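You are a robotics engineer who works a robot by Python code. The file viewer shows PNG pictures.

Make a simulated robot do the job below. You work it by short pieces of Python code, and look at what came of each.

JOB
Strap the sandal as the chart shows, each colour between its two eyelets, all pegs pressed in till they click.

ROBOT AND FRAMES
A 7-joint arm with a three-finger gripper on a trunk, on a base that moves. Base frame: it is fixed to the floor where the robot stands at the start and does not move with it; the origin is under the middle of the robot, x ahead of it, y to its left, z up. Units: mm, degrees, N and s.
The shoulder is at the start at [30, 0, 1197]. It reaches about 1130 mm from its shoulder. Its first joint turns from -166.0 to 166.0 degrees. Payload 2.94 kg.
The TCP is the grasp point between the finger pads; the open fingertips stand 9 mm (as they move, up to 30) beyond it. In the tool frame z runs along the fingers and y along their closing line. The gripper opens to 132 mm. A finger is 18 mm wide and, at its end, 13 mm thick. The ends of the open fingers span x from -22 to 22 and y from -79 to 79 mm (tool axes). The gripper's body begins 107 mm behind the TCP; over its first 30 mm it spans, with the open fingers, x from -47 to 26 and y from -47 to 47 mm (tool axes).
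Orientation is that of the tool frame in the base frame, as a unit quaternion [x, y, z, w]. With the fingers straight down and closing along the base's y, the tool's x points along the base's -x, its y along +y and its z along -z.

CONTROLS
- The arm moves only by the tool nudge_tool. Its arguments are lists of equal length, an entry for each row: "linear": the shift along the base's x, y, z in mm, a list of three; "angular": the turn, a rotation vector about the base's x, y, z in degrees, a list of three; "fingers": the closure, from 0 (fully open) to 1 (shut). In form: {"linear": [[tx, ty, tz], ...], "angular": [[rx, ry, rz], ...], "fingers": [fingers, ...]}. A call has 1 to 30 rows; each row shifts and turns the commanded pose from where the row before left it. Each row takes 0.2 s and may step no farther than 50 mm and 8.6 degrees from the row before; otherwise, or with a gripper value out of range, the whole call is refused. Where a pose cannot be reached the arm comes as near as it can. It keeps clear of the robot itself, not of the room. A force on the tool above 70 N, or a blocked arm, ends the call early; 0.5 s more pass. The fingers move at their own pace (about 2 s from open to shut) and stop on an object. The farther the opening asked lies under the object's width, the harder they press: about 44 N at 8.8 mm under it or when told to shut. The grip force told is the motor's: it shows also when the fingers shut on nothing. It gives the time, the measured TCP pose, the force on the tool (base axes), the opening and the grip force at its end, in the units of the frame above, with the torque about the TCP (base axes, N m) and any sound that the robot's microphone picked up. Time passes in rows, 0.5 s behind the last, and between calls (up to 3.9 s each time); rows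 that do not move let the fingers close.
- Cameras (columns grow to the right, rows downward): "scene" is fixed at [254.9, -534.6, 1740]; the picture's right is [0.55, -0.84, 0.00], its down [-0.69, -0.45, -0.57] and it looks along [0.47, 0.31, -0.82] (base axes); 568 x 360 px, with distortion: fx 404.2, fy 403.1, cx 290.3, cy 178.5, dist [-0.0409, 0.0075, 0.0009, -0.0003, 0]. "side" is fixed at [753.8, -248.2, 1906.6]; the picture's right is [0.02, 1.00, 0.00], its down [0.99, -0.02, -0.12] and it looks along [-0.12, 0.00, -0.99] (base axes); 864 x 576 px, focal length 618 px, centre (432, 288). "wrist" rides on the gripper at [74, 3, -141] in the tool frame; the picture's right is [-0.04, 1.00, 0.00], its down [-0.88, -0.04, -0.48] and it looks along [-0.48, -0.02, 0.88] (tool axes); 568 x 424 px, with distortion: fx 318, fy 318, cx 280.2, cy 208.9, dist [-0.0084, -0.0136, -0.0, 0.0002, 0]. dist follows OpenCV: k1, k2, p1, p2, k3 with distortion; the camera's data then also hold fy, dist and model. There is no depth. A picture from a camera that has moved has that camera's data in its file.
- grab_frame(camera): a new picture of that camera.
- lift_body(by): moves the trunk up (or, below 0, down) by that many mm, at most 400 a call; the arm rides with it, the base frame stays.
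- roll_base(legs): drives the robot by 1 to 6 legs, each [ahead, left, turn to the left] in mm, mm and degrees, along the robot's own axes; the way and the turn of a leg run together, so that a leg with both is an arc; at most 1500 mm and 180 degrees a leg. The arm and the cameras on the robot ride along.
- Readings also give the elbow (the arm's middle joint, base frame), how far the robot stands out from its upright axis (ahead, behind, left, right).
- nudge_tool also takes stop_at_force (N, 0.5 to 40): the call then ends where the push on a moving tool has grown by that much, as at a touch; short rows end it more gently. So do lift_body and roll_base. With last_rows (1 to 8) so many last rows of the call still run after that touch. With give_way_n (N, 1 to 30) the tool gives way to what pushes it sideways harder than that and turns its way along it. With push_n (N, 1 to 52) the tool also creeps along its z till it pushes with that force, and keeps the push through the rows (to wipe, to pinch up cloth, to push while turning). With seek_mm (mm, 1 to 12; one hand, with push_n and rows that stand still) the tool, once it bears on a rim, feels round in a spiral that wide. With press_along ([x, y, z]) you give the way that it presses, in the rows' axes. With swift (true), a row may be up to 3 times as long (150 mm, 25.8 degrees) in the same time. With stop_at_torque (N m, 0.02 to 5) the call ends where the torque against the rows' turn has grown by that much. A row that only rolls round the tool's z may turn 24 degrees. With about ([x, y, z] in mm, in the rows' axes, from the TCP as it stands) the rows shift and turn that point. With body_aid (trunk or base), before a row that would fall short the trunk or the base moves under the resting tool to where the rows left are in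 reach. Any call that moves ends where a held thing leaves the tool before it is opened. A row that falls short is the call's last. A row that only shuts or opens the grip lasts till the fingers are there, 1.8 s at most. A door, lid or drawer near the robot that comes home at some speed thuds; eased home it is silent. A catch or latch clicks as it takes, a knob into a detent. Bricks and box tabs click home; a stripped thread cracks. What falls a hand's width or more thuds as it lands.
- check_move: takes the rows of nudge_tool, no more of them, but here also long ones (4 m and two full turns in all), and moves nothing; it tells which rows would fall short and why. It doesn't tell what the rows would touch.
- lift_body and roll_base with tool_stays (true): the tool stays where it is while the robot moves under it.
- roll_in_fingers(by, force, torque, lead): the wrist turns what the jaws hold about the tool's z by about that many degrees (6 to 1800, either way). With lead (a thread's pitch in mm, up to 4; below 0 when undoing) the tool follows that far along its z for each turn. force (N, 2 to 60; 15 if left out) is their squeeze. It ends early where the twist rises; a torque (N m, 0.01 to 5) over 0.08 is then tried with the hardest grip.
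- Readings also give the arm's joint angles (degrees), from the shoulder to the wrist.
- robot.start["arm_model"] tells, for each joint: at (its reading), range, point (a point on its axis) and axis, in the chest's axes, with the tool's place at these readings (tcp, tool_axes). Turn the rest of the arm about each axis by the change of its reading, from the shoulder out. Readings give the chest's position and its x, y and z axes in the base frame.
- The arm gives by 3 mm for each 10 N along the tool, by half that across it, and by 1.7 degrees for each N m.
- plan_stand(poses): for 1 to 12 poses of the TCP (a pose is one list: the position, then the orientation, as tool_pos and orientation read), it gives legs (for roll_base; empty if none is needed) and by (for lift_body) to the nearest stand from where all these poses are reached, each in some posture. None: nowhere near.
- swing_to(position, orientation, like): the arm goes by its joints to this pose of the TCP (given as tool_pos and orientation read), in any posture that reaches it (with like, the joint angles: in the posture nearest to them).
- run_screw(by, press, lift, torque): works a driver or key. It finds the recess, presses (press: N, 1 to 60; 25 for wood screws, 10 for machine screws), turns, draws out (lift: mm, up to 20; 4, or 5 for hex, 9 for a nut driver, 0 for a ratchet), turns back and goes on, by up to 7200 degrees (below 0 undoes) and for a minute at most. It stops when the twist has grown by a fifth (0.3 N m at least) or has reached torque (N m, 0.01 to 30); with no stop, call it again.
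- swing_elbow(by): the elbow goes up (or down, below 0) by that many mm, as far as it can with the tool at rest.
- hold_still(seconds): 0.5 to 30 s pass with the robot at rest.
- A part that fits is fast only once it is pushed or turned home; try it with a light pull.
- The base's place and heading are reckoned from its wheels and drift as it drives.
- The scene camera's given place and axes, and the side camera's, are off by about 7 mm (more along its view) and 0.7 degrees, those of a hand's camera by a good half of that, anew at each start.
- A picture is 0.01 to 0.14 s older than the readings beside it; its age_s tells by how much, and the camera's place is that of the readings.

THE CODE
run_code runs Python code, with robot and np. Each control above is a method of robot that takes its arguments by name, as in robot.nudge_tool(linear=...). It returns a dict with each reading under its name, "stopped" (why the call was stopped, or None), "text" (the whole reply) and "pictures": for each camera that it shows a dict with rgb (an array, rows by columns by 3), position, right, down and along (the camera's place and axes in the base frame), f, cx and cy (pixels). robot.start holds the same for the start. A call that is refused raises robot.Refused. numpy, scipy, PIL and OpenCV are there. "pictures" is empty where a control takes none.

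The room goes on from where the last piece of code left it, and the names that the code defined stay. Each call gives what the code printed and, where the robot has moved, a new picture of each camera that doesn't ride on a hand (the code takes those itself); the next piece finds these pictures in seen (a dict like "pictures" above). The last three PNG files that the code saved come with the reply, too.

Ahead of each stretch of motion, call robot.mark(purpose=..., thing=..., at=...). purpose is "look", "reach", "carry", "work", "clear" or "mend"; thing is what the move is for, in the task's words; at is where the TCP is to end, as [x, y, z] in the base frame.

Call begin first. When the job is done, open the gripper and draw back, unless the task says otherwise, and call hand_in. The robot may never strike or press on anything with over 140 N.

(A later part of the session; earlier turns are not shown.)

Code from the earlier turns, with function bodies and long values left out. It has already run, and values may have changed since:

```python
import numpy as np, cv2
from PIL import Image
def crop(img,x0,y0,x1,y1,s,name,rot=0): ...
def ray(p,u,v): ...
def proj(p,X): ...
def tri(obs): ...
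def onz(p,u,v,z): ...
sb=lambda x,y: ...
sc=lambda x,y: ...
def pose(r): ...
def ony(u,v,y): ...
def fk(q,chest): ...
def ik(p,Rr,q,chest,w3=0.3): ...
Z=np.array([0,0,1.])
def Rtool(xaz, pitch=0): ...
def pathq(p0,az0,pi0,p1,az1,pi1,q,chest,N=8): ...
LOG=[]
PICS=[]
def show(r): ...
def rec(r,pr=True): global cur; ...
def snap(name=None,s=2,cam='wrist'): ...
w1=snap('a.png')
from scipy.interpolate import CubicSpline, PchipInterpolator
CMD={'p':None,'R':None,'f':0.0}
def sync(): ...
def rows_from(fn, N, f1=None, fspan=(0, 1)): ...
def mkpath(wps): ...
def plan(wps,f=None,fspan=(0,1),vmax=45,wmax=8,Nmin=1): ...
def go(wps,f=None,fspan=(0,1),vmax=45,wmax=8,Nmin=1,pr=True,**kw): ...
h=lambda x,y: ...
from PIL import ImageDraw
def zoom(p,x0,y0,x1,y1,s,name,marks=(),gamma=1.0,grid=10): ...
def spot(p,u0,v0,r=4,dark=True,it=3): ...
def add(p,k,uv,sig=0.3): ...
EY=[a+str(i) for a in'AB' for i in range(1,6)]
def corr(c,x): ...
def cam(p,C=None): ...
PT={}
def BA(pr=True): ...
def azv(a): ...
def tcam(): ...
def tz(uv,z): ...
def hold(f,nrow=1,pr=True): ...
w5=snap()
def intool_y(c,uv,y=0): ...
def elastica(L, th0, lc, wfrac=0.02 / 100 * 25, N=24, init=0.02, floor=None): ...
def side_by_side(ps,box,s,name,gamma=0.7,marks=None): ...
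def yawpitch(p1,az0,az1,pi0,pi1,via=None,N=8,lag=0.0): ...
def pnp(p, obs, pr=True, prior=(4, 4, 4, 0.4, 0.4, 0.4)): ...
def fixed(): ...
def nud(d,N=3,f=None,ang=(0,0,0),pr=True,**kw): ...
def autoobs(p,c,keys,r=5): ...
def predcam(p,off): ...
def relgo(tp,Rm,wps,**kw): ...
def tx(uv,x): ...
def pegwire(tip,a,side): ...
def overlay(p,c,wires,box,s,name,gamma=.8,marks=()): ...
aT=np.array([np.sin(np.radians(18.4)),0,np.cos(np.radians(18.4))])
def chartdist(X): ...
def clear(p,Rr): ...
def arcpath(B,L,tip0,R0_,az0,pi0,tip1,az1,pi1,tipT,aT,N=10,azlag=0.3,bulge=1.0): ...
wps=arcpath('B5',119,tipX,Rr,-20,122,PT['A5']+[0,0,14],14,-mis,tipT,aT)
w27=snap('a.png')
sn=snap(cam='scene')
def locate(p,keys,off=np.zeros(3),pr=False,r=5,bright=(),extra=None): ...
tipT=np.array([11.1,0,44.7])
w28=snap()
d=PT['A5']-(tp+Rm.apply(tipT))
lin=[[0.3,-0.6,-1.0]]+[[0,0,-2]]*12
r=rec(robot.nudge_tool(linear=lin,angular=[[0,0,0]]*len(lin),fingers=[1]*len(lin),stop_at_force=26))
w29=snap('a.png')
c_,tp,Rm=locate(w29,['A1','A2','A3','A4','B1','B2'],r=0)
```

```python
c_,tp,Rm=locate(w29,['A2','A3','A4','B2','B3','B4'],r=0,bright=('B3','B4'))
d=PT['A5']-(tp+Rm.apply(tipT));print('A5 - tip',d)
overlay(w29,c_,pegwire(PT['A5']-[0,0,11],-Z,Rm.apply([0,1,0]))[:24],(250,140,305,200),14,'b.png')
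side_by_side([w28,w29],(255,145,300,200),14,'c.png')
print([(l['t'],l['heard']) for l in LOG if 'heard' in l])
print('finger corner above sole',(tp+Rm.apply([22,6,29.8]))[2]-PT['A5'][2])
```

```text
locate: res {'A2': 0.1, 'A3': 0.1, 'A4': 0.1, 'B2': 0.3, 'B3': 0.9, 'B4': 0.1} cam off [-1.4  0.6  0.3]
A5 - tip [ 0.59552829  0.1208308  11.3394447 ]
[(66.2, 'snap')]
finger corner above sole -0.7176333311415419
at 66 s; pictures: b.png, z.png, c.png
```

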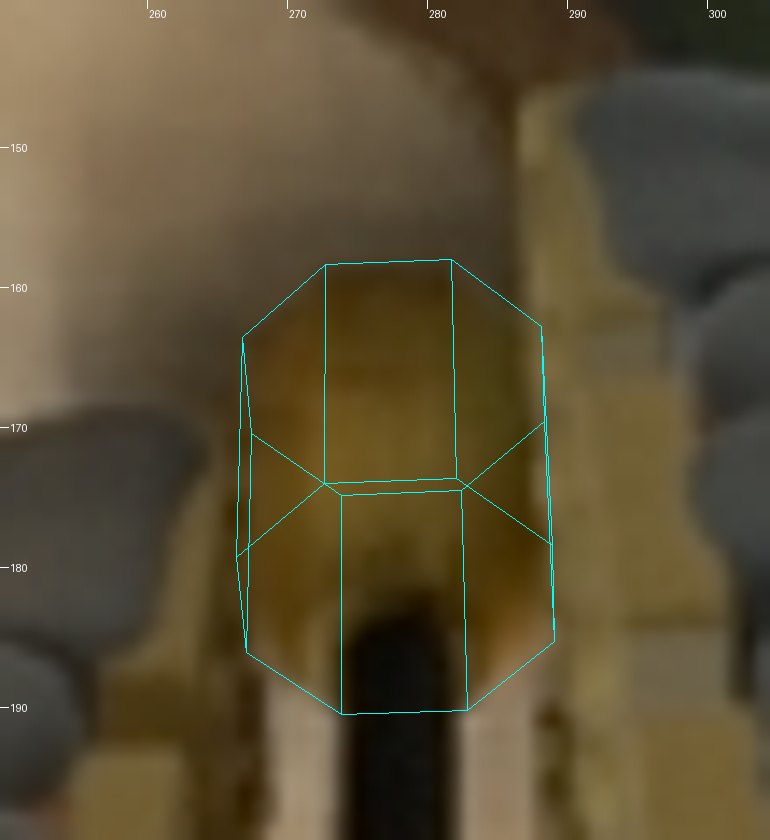

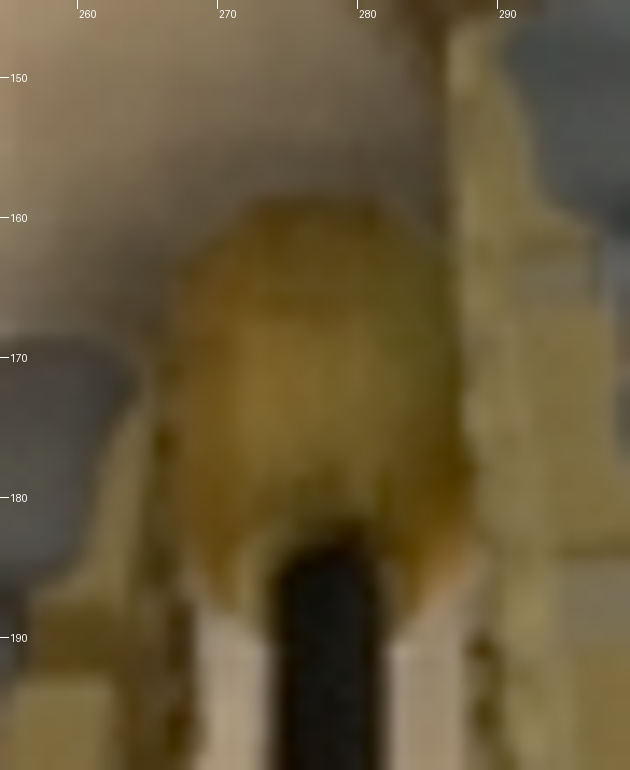

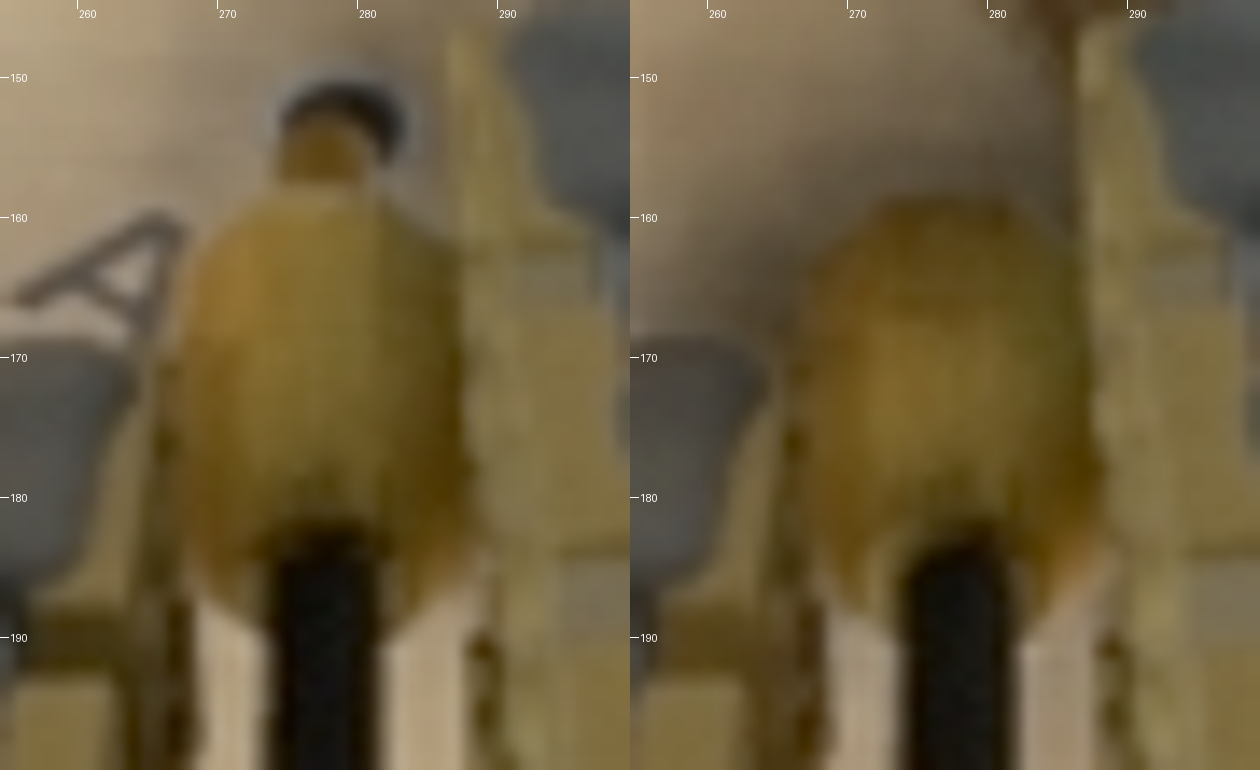

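```python
_snap=snap
def snap(name=None,s=2,cam='wrist'):
    r=robot.grab_frame(camera=cam);p=r['pictures'][cam]
    if r['text'].strip()!='taken' or 'heard' in r: print('GRAB:',r['text'])
    p['tool']=pose(cur);p['cam']=cam;PICS.append(p)
    if name: Image.fromarray(p['rgb']).resize((int(p['rgb'].shape[1]*s),int(p['rgb'].shape[0]*s)),Image.BICUBIC).save(name)
    return p
def zoom(p,x0,y0,x1,y1,s,name,marks=(),gamma=1.0,grid=10):
    a=p['rgb'][y0:y1,x0:x1].astype(float);a=(255*(a/255)**gamma).astype(np.uint8)
    im=Image.fromarray(a).resize((a.shape[1]*s,a.shape[0]*s),Image.BICUBIC);d=ImageDraw.Draw(im)
    for x in range((x0//grid+1)*grid,x1,grid):
        X=(x-x0+.5)*s;d.line([X,0,X,8],fill='white');d.text((X+2,8),str(x),fill='white',stroke_width=1,stroke_fill='black')
    for y in range((y0//grid+1)*grid,y1,grid):
        Y=(y-y0+.5)*s;d.line([0,Y,8,Y],fill='white');d.text((10,Y-5),str(y),fill='white',stroke_width=1,stroke_fill='black')
    for m in marks:
        X=(m[0]-x0+.5)*s;Y=(m[1]-y0+.5)*s;d.line([X-5,Y,X+5,Y],fill='magenta');d.line([X,Y-5,X,Y+5],fill='magenta')
    if name: im.save(name)
    return im
def cat(ims,name):
    o=Image.new('RGB',(sum(i.width for i in ims),max(i.height for i in ims)));x=0
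    for i in ims:o.paste(i,(x,0));x+=i.width
    o.save(name)
def side_by_side(ps,box,s,name,gamma=0.7,marks=None): cat([zoom(p,*box,s,None,marks[i] if marks else (),gamma) for i,p in enumerate(ps)],name)
robot.mark(purpose='work',thing='black strap, light pull on the peg in A5',at=(pose(cur)[0]+[0,0,1]).tolist())
r=nud([0,0,15],4)
w30=snap();c_,tp,Rm=locate(w30,['A2','A3','A4','B2','B4'],r=0,bright=('B3','B4'))
print('A5 - tip',PT['A5']-(tp+Rm.apply(tipT)))
side_by_side([w29,w30],(255,145,300,200),12,'c.png')
```

```text
{'t': 67.2, 'stopped': None, 'tool_pos': [704.8, -416.4, 865.9], 'orientation': [0.98, 0.121, -0.157, 0.02], 'wrist_force': [-0.6, -1.8, 0.5], 'moment': [-0.09, 0.05, 0.02], 'opening': 11.7, 'gripper_force': 44.2, 'joint angles': [54.1, 55.0, 8.1, 71.3, -21.0, 54.2, 125.6]}
   joints allow a turn about the tool's z of [40.0, -290.0]
  locate: res {'A2': 0.1, 'A3': 0.1, 'A4': 0.1, 'B2': 0.1, 'B4': 0.1} cam off [ 0.2  0.6 -0.3]
A5 - tip [ 0.36674714  0.16270232 11.27330102]
at 67 s; pictures: scene, side, c.png
```

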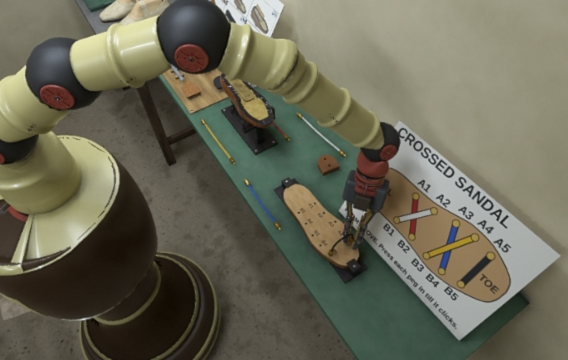

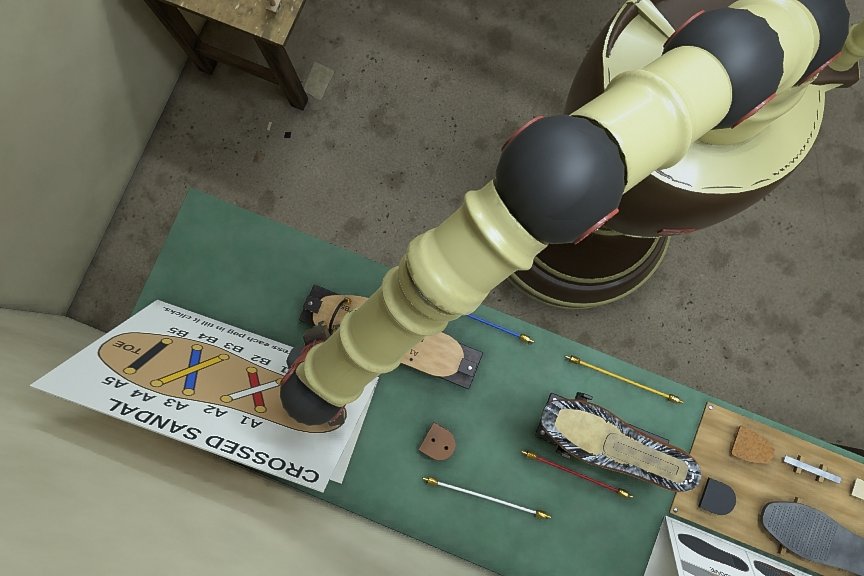

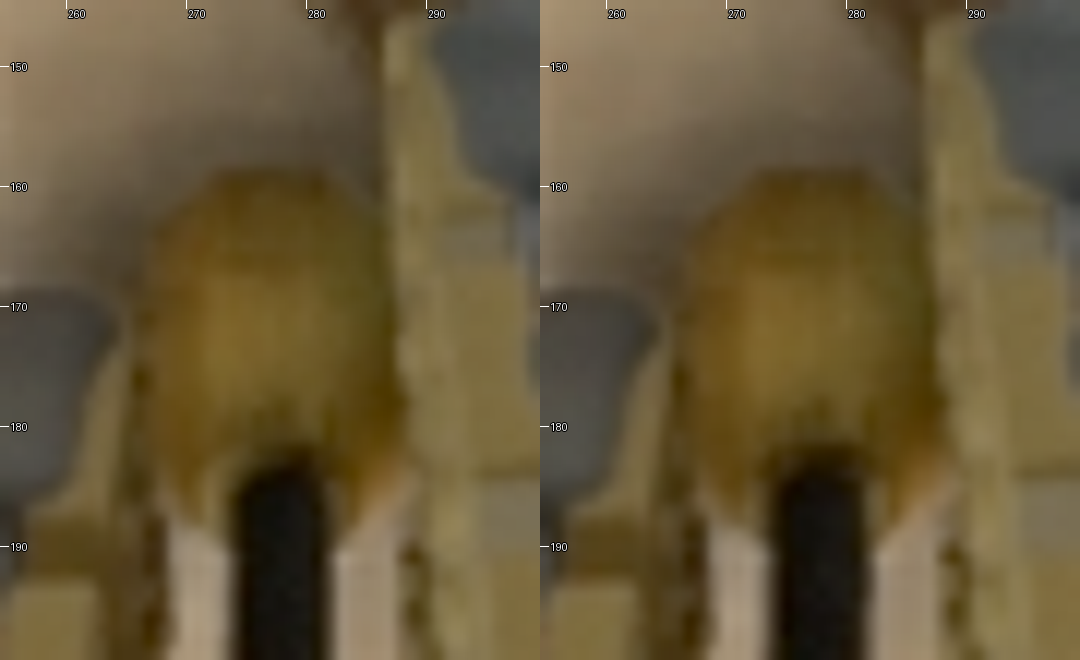

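```python
r=nud([0,0,7],3)
w31=snap();c_,tp,Rm=locate(w31,['A2','A3','A4','B2','B4'],r=0,bright=('B3','B4'))
print('A5 - tip',PT['A5']-(tp+Rm.apply(tipT)))
side_by_side([w30,w31],(255,145,300,200),12,'c.png')
```

```text
{'t': 68.4, 'stopped': None, 'tool_pos': [704.4, -415.0, 875.7], 'orientation': [0.98, 0.12, -0.156, 0.019], 'wrist_force': [0.5, -0.3, -0.1], 'moment': [0.07, 0.01, -0.03], 'opening': 11.7, 'gripper_force': 43.9, 'joint angles': [54.2, 54.2, 7.9, 71.6, -20.6, 54.7, 125.2]}
   joints allow a turn about the tool's z of [40.0, -290.0]
   heard pop
  locate: res {'A2': 0.1, 'A3': 0.1, 'A4': 0.0, 'B2': 0.1, 'B4': 0.0} cam off [-0.9  1.   1.6]
A5 - tip [ 0.14503245 -0.48992138  1.0548264 ]
at 69 s; pictures: scene, side, c.png
```

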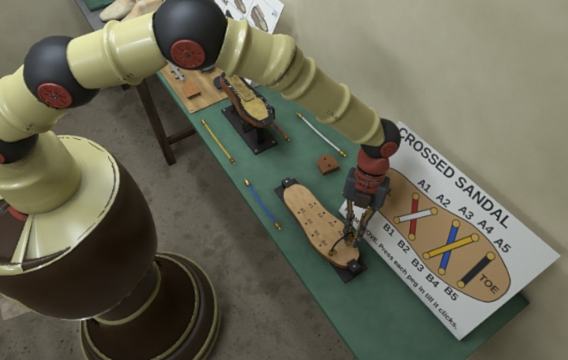

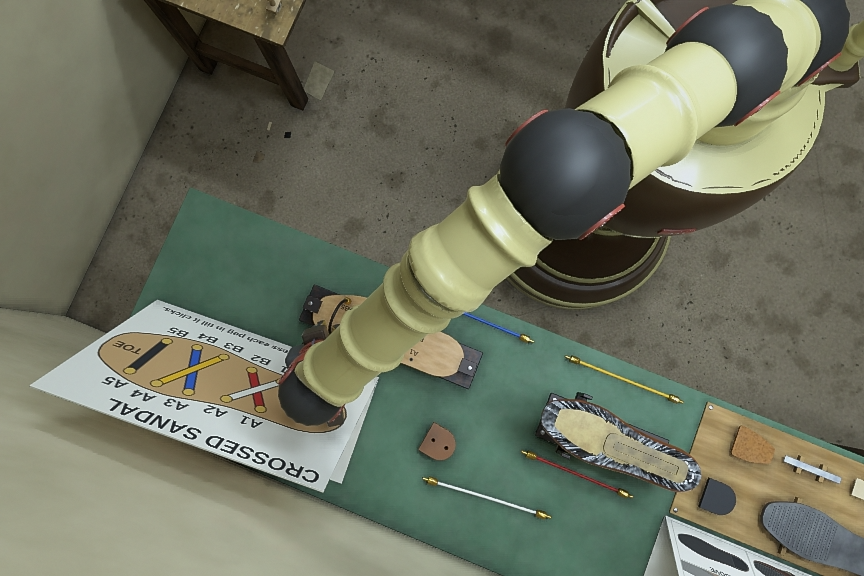

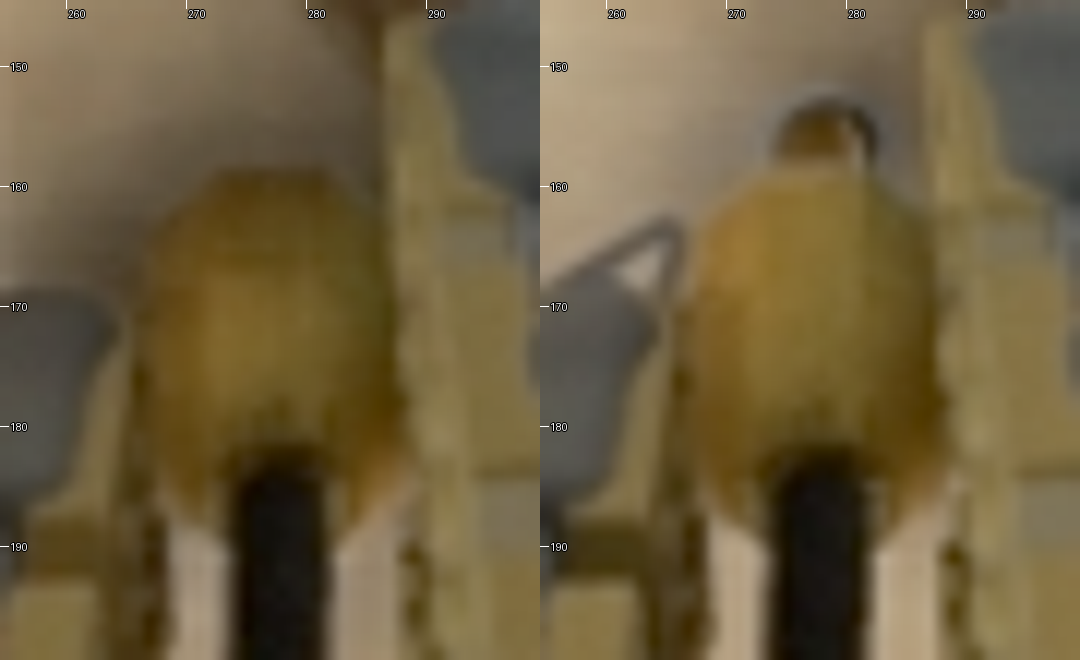

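```python
robot.mark(purpose='mend',thing='black strap, press second peg home again in A5',at=(pose(cur)[0]+[0,0,-10]).tolist())
def step(d,N=2,still=2,f=None):
    f=CMD['f'] if f is None else f
    lin=[(np.array(d)/N).tolist()]*N+[[0,0,0]]*still
    r=rec(robot.nudge_tool(linear=lin,angular=[[0,0,0]]*len(lin),fingers=[f]*len(lin)),False)
    print(r['t'],'F',r['wrist_force'],r.get('mean force'),'M',r['moment'],r.get('heard'),r['stopped']);return r
for d in([0.1,-0.3,-6],[0,0,-4],[0,0,-4],[0,0,-4],[0,0,-3]):
    r=step(d)
    w_=snap();c_,tp,Rm=locate(w_,['A2','A3','A4','B2','B4'],r=0,bright=('B3','B4'));print('   A5 - tip',(PT['A5']-(tp+Rm.apply(tipT))).round(2))
    if r.get('heard'): break
```

```text
69.8 F [-1.4, -1.0, 4.4] [-1.03, -0.94, 4.12] M [-0.06, 0.07, -0.01] None None
  locate: res {'A2': 0.1, 'A3': 0.1, 'A4': 0.0, 'B2': 0.1, 'B4': 0.0} cam off [-1.2  1.3  0.6]
   A5 - tip [ 0.1  -0.04  4.42]
70.6 F [-2.4, 0.0, 8.3] [-2.17, 0.0, 8.4] M [0.02, 0.12, -0.04] None None
  locate: res {'A2': 0.0, 'A3': 0.1, 'A4': 0.0, 'B2': 0.0, 'B4': 0.0} cam off [-1.2  0.2  2.4]
   A5 - tip [0.12 0.   6.21]
71.5 F [-4.0, 2.1, 8.9] [-3.51, 2.51, 9.58] M [0.08, 0.19, -0.03] snap None
  locate: res {'A2': 0.1, 'A3': 0.1, 'A4': 0.1, 'B2': 0.0, 'B4': 0.0} cam off [-1.   0.1  0.2]
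   A5 - tip [ 0.21  0.03 11.38]
at 72 s; pictures: scene, side
```

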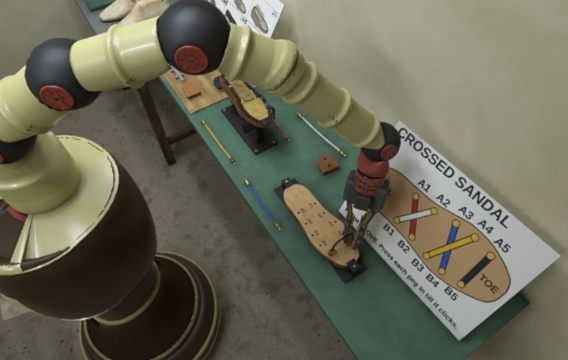

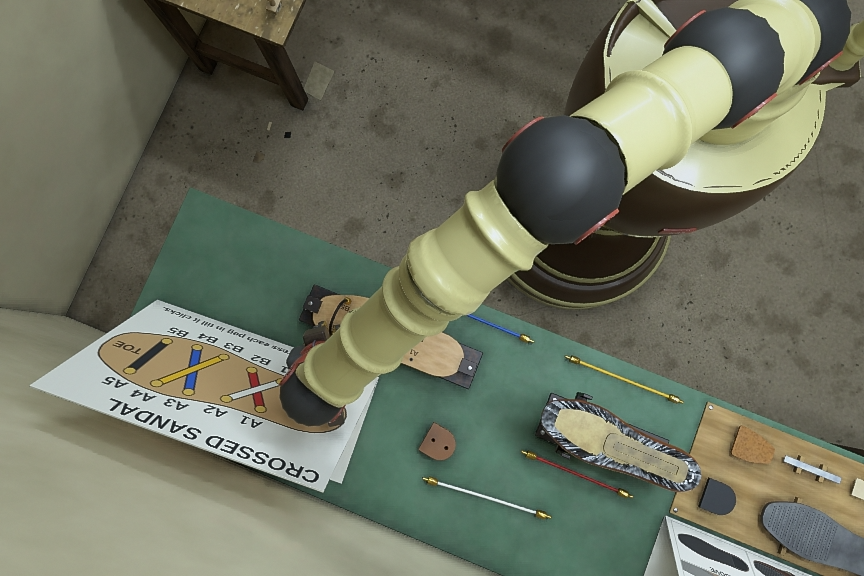

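```python
c1=cam(w1);tb=onz(c1,189.2,49.5,806);rb=onz(c1,219.3,61.3,806);az=np.degrees(np.arctan2(*(rb-tb)[[1,0]]));print(tb,rb,az)
robot.mark(purpose='clear',thing='black strap',at=(tp+[20,8,75]).tolist())
r=rec(robot.nudge_tool(linear=[[0,0,3],[0,0,0]],angular=[[0,0,0]]*2,fingers=[1,.83]));CMD['f']=.83
g=tb+29.3*azv(az);g[2]=842
r=relgo(tp,Rm,[(tp+[8,3,35],None),(tp+[8,25,75],Rtool(22,-10))],Nmin=3)
w32=snap('a.png')
robot.mark(purpose='reach',thing='blue strap, first peg',at=g.tolist())
r=go([([675,-290,935],Rtool(50,-3)),(g+[0,0,40],Rtool(az)),(g,None)],f=.82)
w33=snap('b.png');zoom(w33,230,130,330,250,8,'c.png',proj(cam(w33),[tb,rb]))
```

```text
[ 641.84800312 -244.31910864  806.        ] [ 652.52749205 -219.02299824  806.        ] 67.1115456462592
{'t': 72.4, 'stopped': None, 'tool_pos': [705.4, -414.7, 865.6], 'orientation': [0.98, 0.12, -0.159, 0.017], 'wrist_force': [0.2, 0.3, -0.6], 'moment': [0.0, 0.03, 0.0], 'opening': 23.0, 'gripper_force': 0.0, 'joint angles': [54.1, 55.2, 8.2, 70.9, -20.9, 54.5, 125.6]}
   joints allow a turn about the tool's z of [40.0, -290.0]
{'t': 74.1, 'stopped': None, 'tool_pos': [712.0, -390.6, 939.4], 'orientation': [0.978, 0.191, -0.084, 0.015], 'wrist_force': [-0.2, -0.5, -0.6], 'moment': [-0.03, 0.03, 0.02], 'opening': 23.0, 'gripper_force': 0.1, 'joint angles': [55.2, 43.6, 8.9, 80.0, -12.3, 50.1, 111.0]}
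   joints allow a turn about the tool's z of [60.0, -280.0]
  rows 3 err [-0.7 -0.7 -1.7] [ 0.23 -0.14  0.09]
{'t': 77.0, 'stopped': None, 'tool_pos': [654.9, -219.4, 840.4], 'orientation': [0.833, 0.553, 0.003, -0.001], 'wrist_force': [0.0, 0.5, -0.3], 'moment': [-0.01, -0.02, 0.02], 'opening': 23.0, 'gripper_force': 0.1, 'joint angles': [54.7, 31.2, 22.8, 105.0, 1.1, 20.9, 57.3]}
   joints allow a turn about the tool's z of [110.0, -230.0]
  rows 9 err [ 1.7 -2.1 -1.6] [ 0.29 -0.22  0.05]
at 77 s; pictures: scene, side, a.png, b.png, c.png
```

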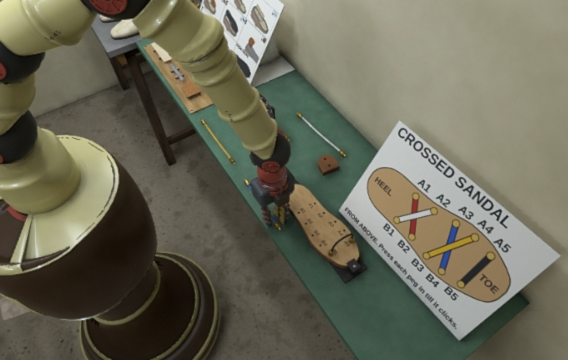

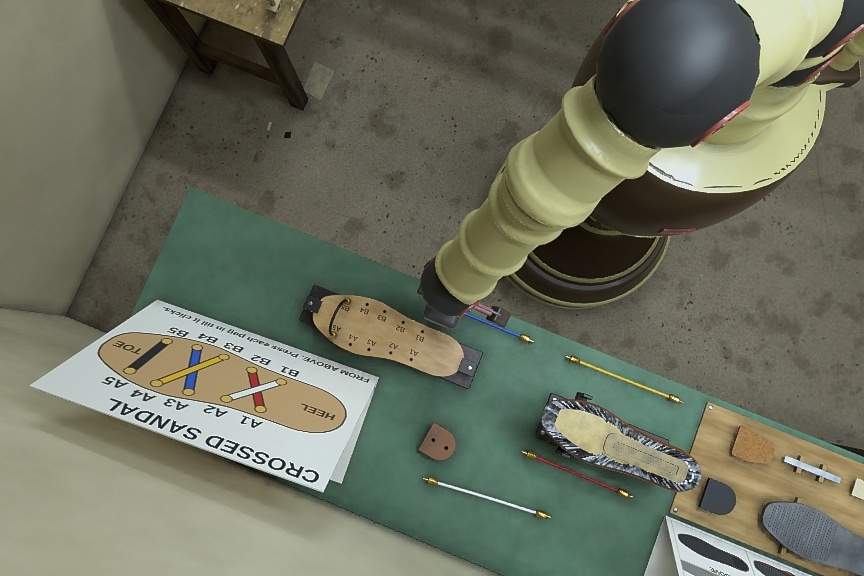

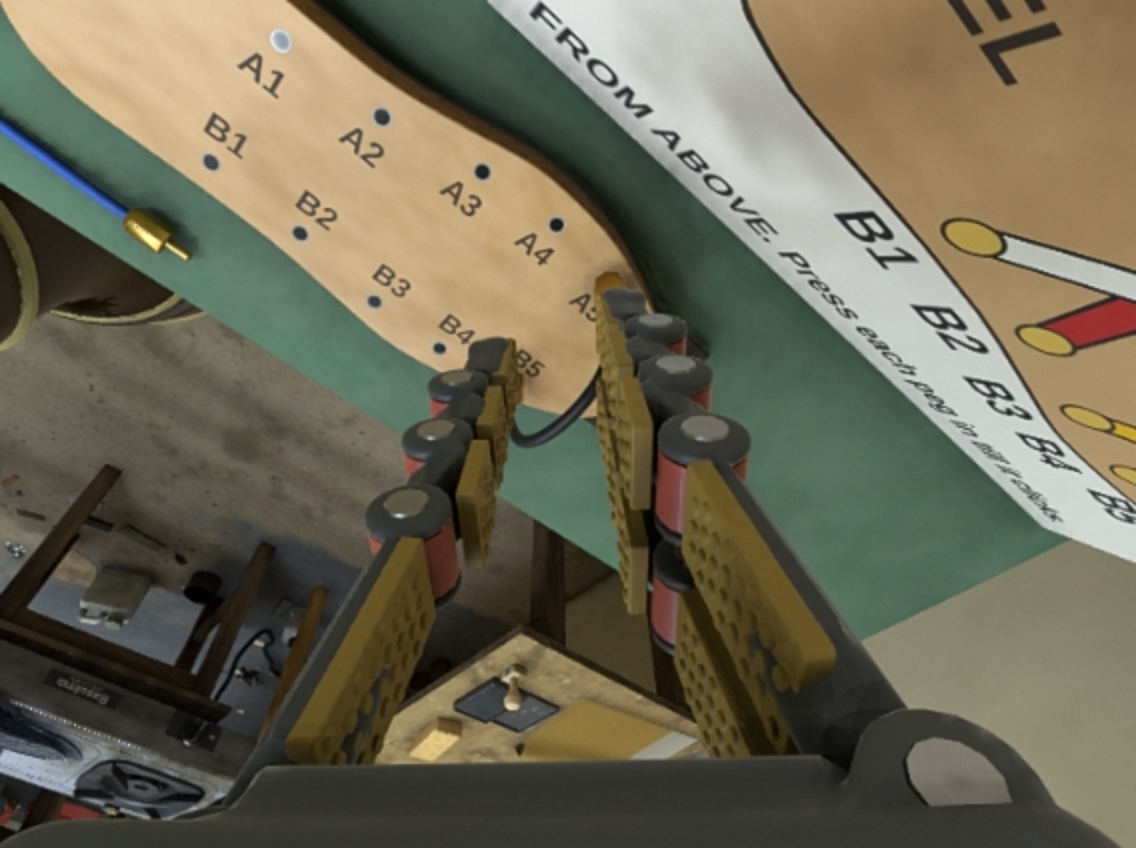

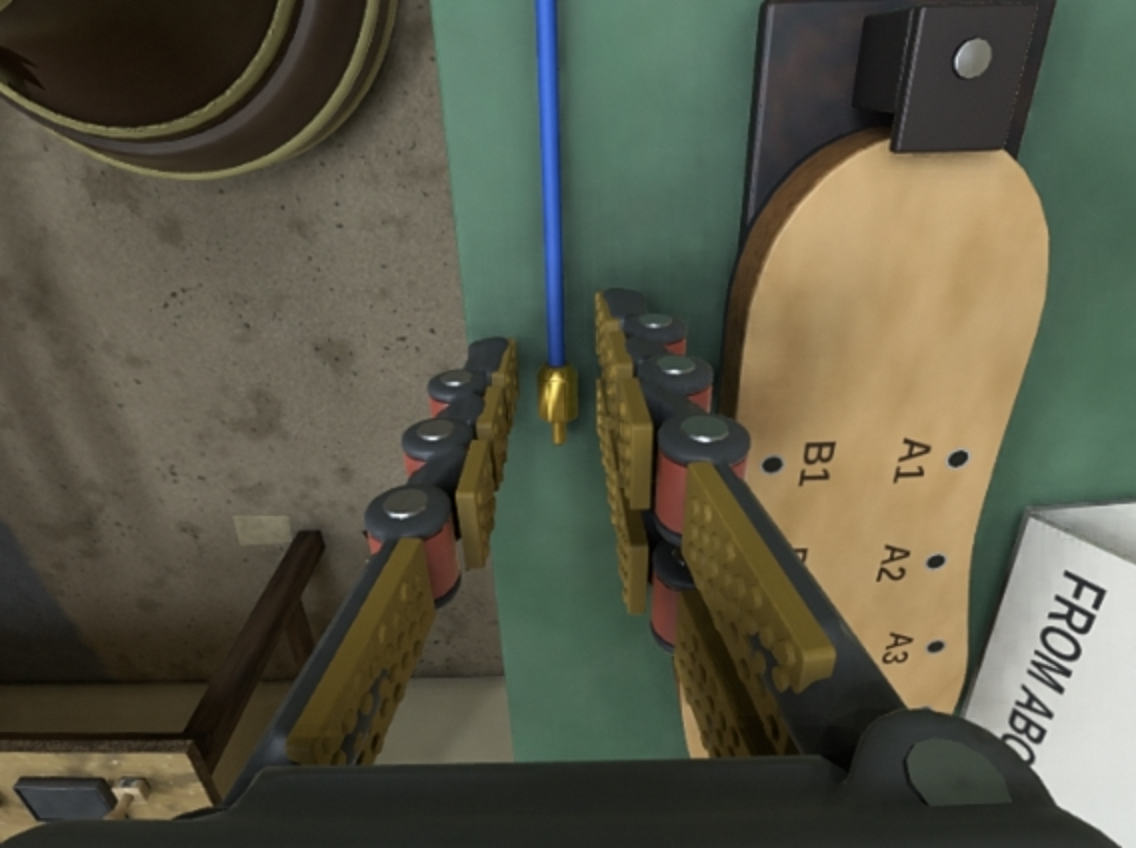

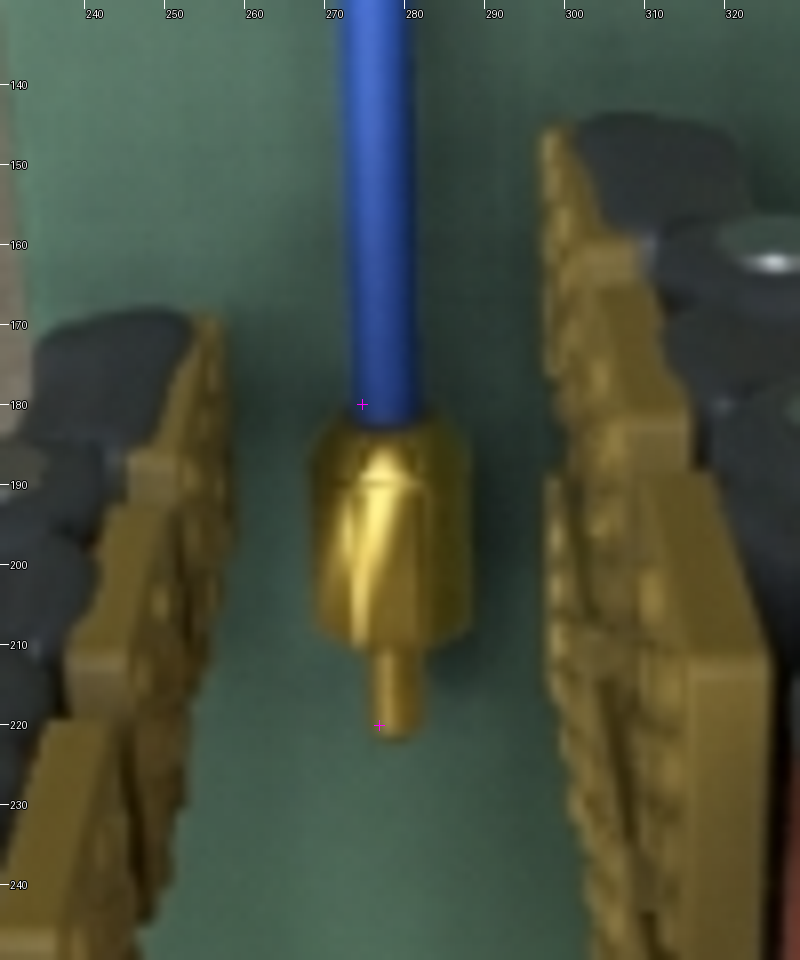

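```python
c_,tp,Rm=locate(w33,['B1','A1','A2','A3'],r=0,off=np.array([-1.5,1.5,0]),extra={'clampH':spot(w33,*h(972,58),r=11,dark=False)},pr=True)
tb=onz(c_,278.9,221.9,806.1);rb=onz(c_,277.7,185,806.1);print(tp,tb,Rm.inv().apply(tb-tp),np.degrees(np.arctan2(*(rb-tb)[[1,0]])))
d=tb-(tp+Rm.apply([-29.6,-0.2,24.5]));print(d)
robot.mark(purpose='reach',thing='blue strap, first peg',at=(tp+d).tolist())
lin=[(d*k).tolist() for k in(.4,.4,.2)]+[[0,0,0]]*2
r=rec(robot.nudge_tool(linear=lin,angular=[[0,0,0]]*5,fingers=[.82,.82,.83,.96,.96]));CMD['f']=.96
w34=snap();c_,tp,Rm=locate(w34,['B1','A1','A2','A3'],r=0,off=c_['position']-cam(w33)['position']);print(tp)
side_by_side([w5,w34],(260,175,300,240),14,'a.png')
```

```text
pnp [-0.09  1.53  1.45  0.04  0.08 -0.15] sd [0.85 0.41 0.64 0.16 0.28 0.1 ] res {'B1': [0.0, 0.0], 'A1': [-0.3, -0.0], 'A2': [0.0, -0.0], 'A3': [0.1, 0.0], 'clampH': [0.8, -0.1]} 
 map-minus-reading at TCP [-1.09  1.27  0.6 ]
  locate: res {'B1': 0.0, 'A1': 0.3, 'A2': 0.0, 'A3': 0.1} cam off [-0.1  1.5  1.4]
[ 653.8142115  -218.13074859  841.00407639] [ 641.49383165 -244.88674664  806.1       ] [-29.72658983  -0.86605226  34.66337478] 66.02153623149879
[ -0.61164119   0.21343756 -10.16534195]
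{'t': 79.9, 'stopped': None, 'tool_pos': [653.1, -218.5, 831.2], 'orientation': [0.833, 0.553, 0.003, -0.001], 'wrist_force': [0.6, -0.4, -0.5], 'moment': [0.0, 0.02, 0.03], 'opening': 12.3, 'gripper_force': 26.0, 'joint angles': [54.7, 32.0, 23.3, 104.7, 1.0, 19.9, 57.4]}
   mean force [0.05, 0.05, 0.14]
   joints allow a turn about the tool's z of [110.0, -230.0]
  locate: res {'B1': 0.0, 'A1': 0.0, 'A2': 0.0, 'A3': 0.0} cam off [-0.9 -0.8  0.8]
[ 653.29664152 -218.55339808  831.03829987]
at 80 s; pictures: scene, side, a.png
```

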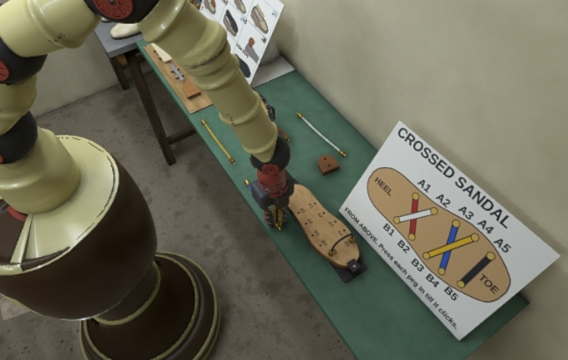

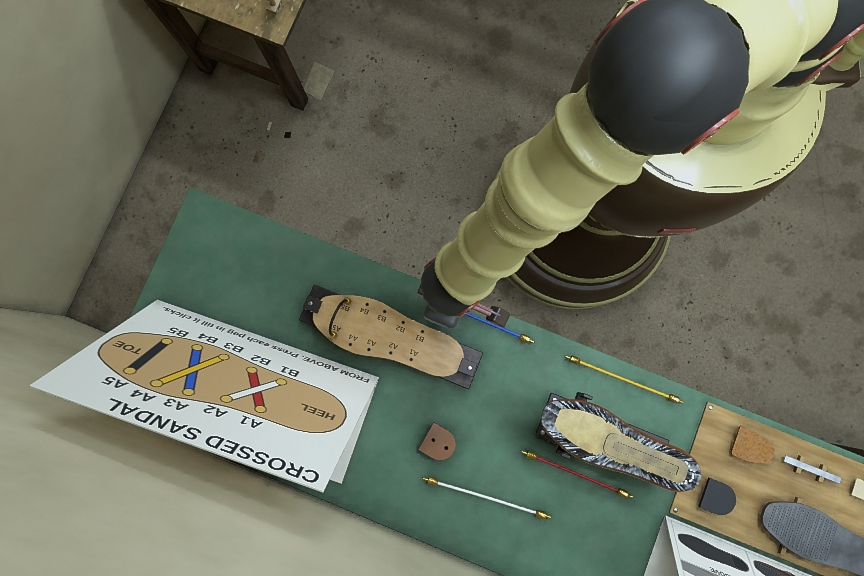

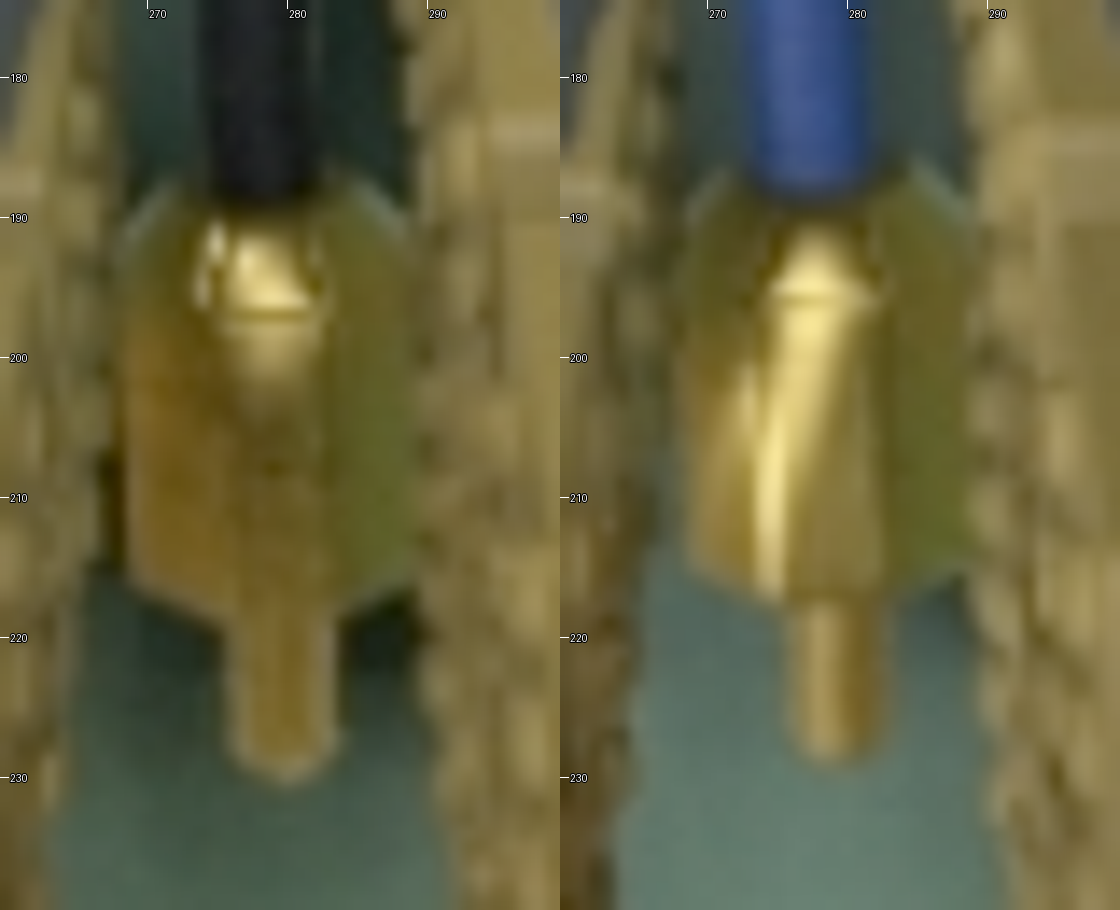

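```python
def carry1(tp,Rm,az0,B,az1,pin,via,lift,lag=0.12,hov=11,check=True):
    CMD['p']=np.array(tp);CMD['R']=Rm
    Rg=Rtool(az1,90);pg=PT[B]+[0,0,hov]-Rg.apply(pin)
    ps=np.array([tp]+lift+via+[pg+[0,0,30],pg],float);d=np.r_[0,np.cumsum(np.linalg.norm(np.diff(ps,axis=0),axis=1))];d/=d[-1]
    sp=PchipInterpolator(d,ps);s0=d[len(lift)]*0.6;s1=d[-2]
    out=[]
    for s in np.unique(np.r_[np.linspace(0,1,17)[1:],d[1:]]):
        k=np.clip((s-s0)/(s1-s0),0,1)
        out.append((sp(s),Rtool(az0+(az1-az0)*k,90*k)))
    return out
pin=tz((279.2,229.4),24.9);print(pin)
wps=carry1(tp,Rm,67.1,'B4',-10,pin,[np.array([640,-300,965])],[tp+[2,4,50],np.array([655,-225,945])])
for p_,R_ in wps[::2]: print(p_.round(),clear(p_,R_))
rw=plan(wps,wmax=8.5);print(len(rw['linear']),robot.check_move(**rw)['text'])
```

```text
[-29.28522614  -0.60293587  24.9       ]
[ 654. -216.  850.] (np.float64(149.0), np.float64(820.0))
[ 655. -215.  881.] (np.float64(156.0), np.float64(851.0))
[ 655. -217.  911.] (np.float64(168.0), np.float64(880.0))
[ 655. -225.  945.] (np.float64(181.0), np.float64(909.0))
[ 653. -237.  953.] (np.float64(180.0), np.float64(916.0))
[ 645. -280.  963.] (np.float64(172.0), np.float64(926.0))
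[ 640. -300.  965.] (np.float64(169.0), np.float64(930.0))
[ 632. -331.  947.] (np.float64(154.0), np.float64(916.0))
[ 625. -353.  910.] (np.float64(133.0), np.float64(870.0))
[ 625. -354.  892.] (np.float64(125.0), np.float64(837.0))
20 every row is in reach
at 80 s; pictures: scene, side
```

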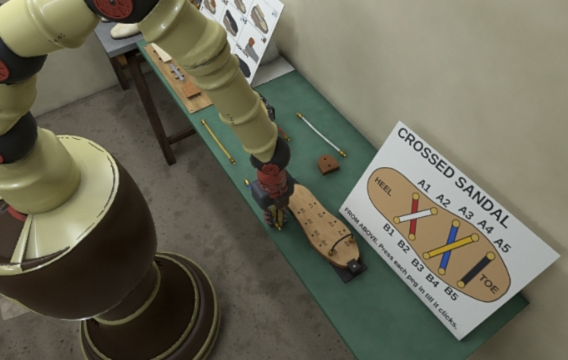

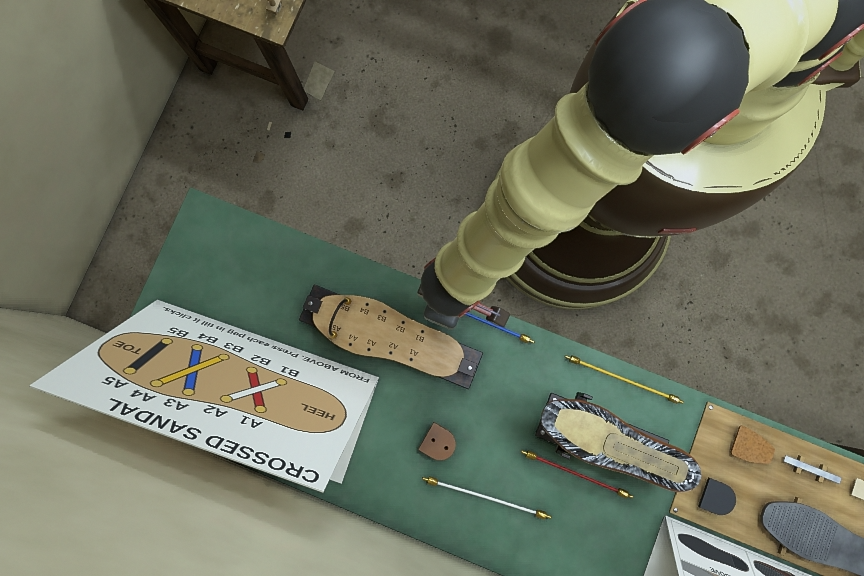

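```python
robot.mark(purpose='carry',thing='blue strap, first peg to B4',at=wps[-1][0].tolist())
r=go(wps,wmax=8.5)
w35=snap('a.png');zoom(w35,240,170,330,280,8,'b.png',proj(predcam(w35,np.array([-3.3,2.3,-1.4])),[PT[k] for k in EY]),0.8)
c_,tp,Rm=locate(w35,['B1','B2','A1','B4'],off=np.array([-3.3,2.3,-1.4]),pr=True)
print('B4 - pin',PT['B4']-(tp+Rm.apply(pin)))
```

```text
{'t': 84.6, 'stopped': None, 'tool_pos': [625.2, -351.4, 870.7], 'orientation': [0.707, -0.06, 0.702, 0.065], 'wrist_force': [-0.5, -0.3, 0.0], 'moment': [0.02, 0.02, -0.02], 'opening': 12.3, 'gripper_force': 26.8, 'joint angles': [89.6, 58.1, 29.0, 87.1, 100.6, 88.7, 5.2]}
   joints allow a turn about the tool's z of [170.0, -180.0]
  rows 20 err [ 0.   2.5 -1.2] [-0.37  0.44 -0.14]
pnp [-1.68  1.16 -2.14 -0.19  0.05 -0.32] sd [0.69 0.98 0.92 0.23 0.22 0.2 ] res {'B1': [-0.2, 0.1], 'B2': [0.1, 0.0], 'A1': [0.2, -0.1], 'B4': [-0.1, -0.0]} 
 map-minus-reading at TCP [-1.13 -0.04 -2.46]
  locate: res {'B1': 0.2, 'B2': 0.1, 'A1': 0.2, 'B4': 0.1} cam off [-1.7  1.2 -2.1]
B4 - pin [ 1.26956023 -1.98387498 -7.27427524]
at 86 s; pictures: scene, side, a.png, b.png
```

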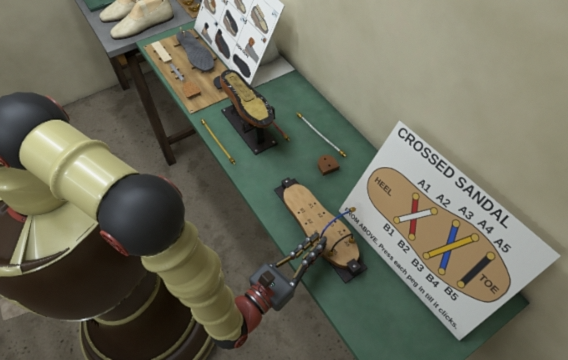

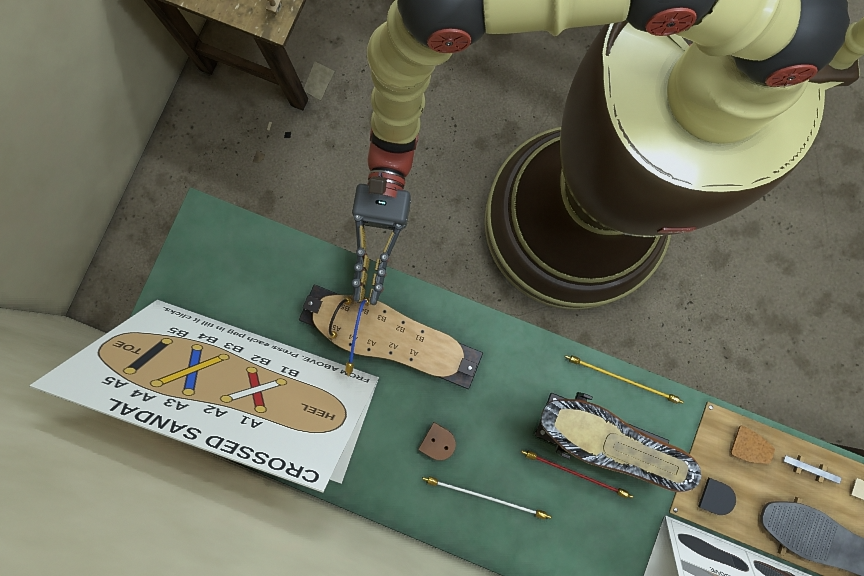

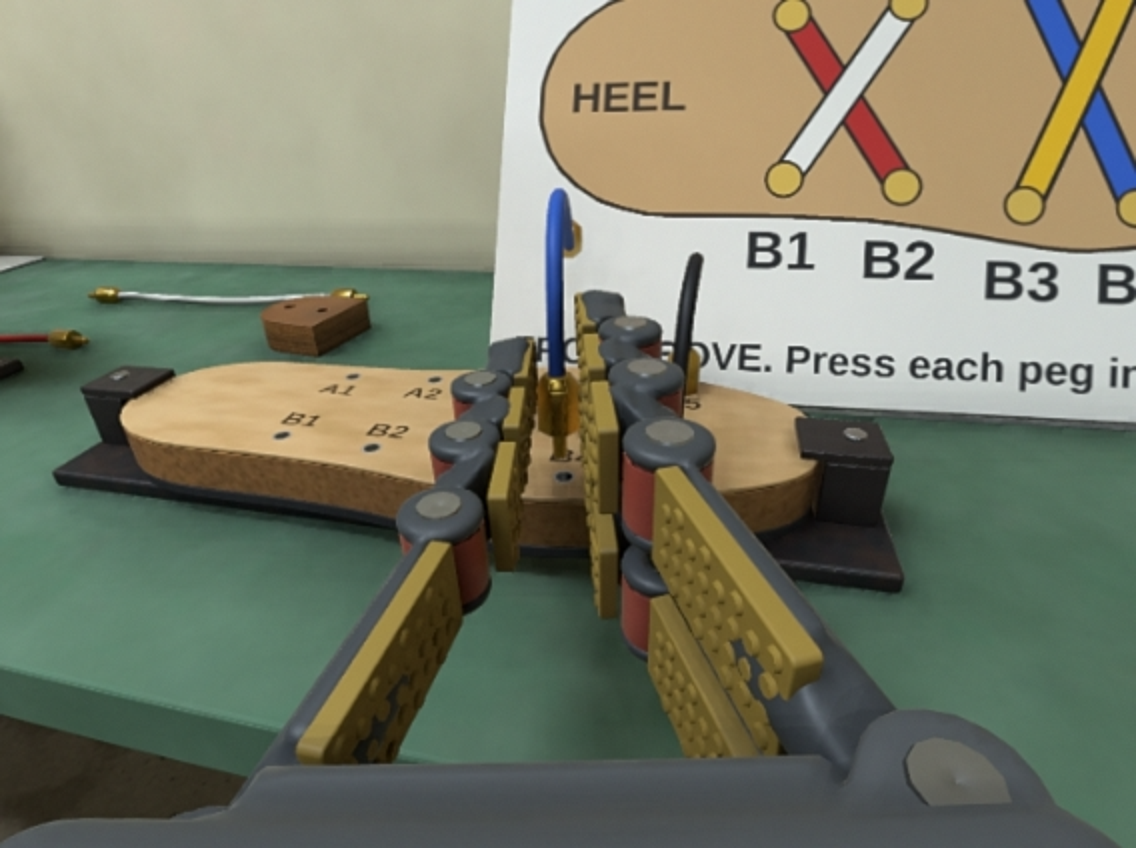

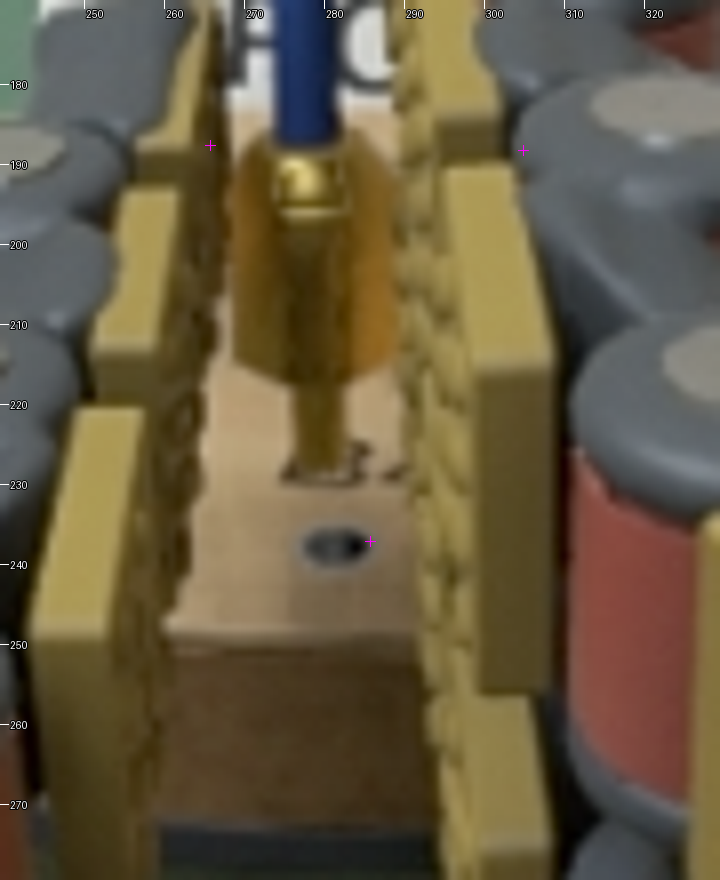

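```python
cat([zoom(w35,130,175,230,235,8,None,proj(c_,[PT[k] for k in EY]),.9),zoom(w35,410,205,445,230,12,None,proj(c_,[PT['clampT']]))],'a.png')
ex={'B4':(281.3,237.9),'heelh1':spot(w35,*h(322,310),r=3),'heelh2':spot(w35,*h(289,306),r=3),'clampT':h(855,434),'clampH':h(120,376)}
c_,tp,Rm=locate(w35,['B1','B2','A1','A2'],off=np.array([-1.7,1.2,-2.1]),pr=True,r=4,extra=ex)
pin=tz((279.3,229.1),24.9)
print('B4 - pin',PT['B4']-(tp+Rm.apply(pin)))
```

```text
pnp [-2.47  0.14 -1.01 -0.04  0.21 -0.22] sd [0.5  0.64 0.66 0.17 0.15 0.12] res {'B1': [-0.1, 0.1], 'B2': [-0.1, 0.0], 'A1': [0.2, -0.1], 'A2': [0.2, -0.2], 'B4': [0.1, -0.1], 'heelh1': [0.4, 0.2], 'heelh2': [0.8, 0.2], 'clampT': [-1.4, 1.6], 'clampH': [-1.6, 1.1]} 
 map-minus-reading at TCP [-2.09 -0.61 -1.79]
  locate: res {'B1': 0.1, 'B2': 0.1, 'A1': 0.2, 'A2': 0.2} cam off [-2.5  0.1 -1. ]
B4 - pin [ 2.32140685 -1.46688137 -8.08317225]
at 86 s; pictures: a.png
```

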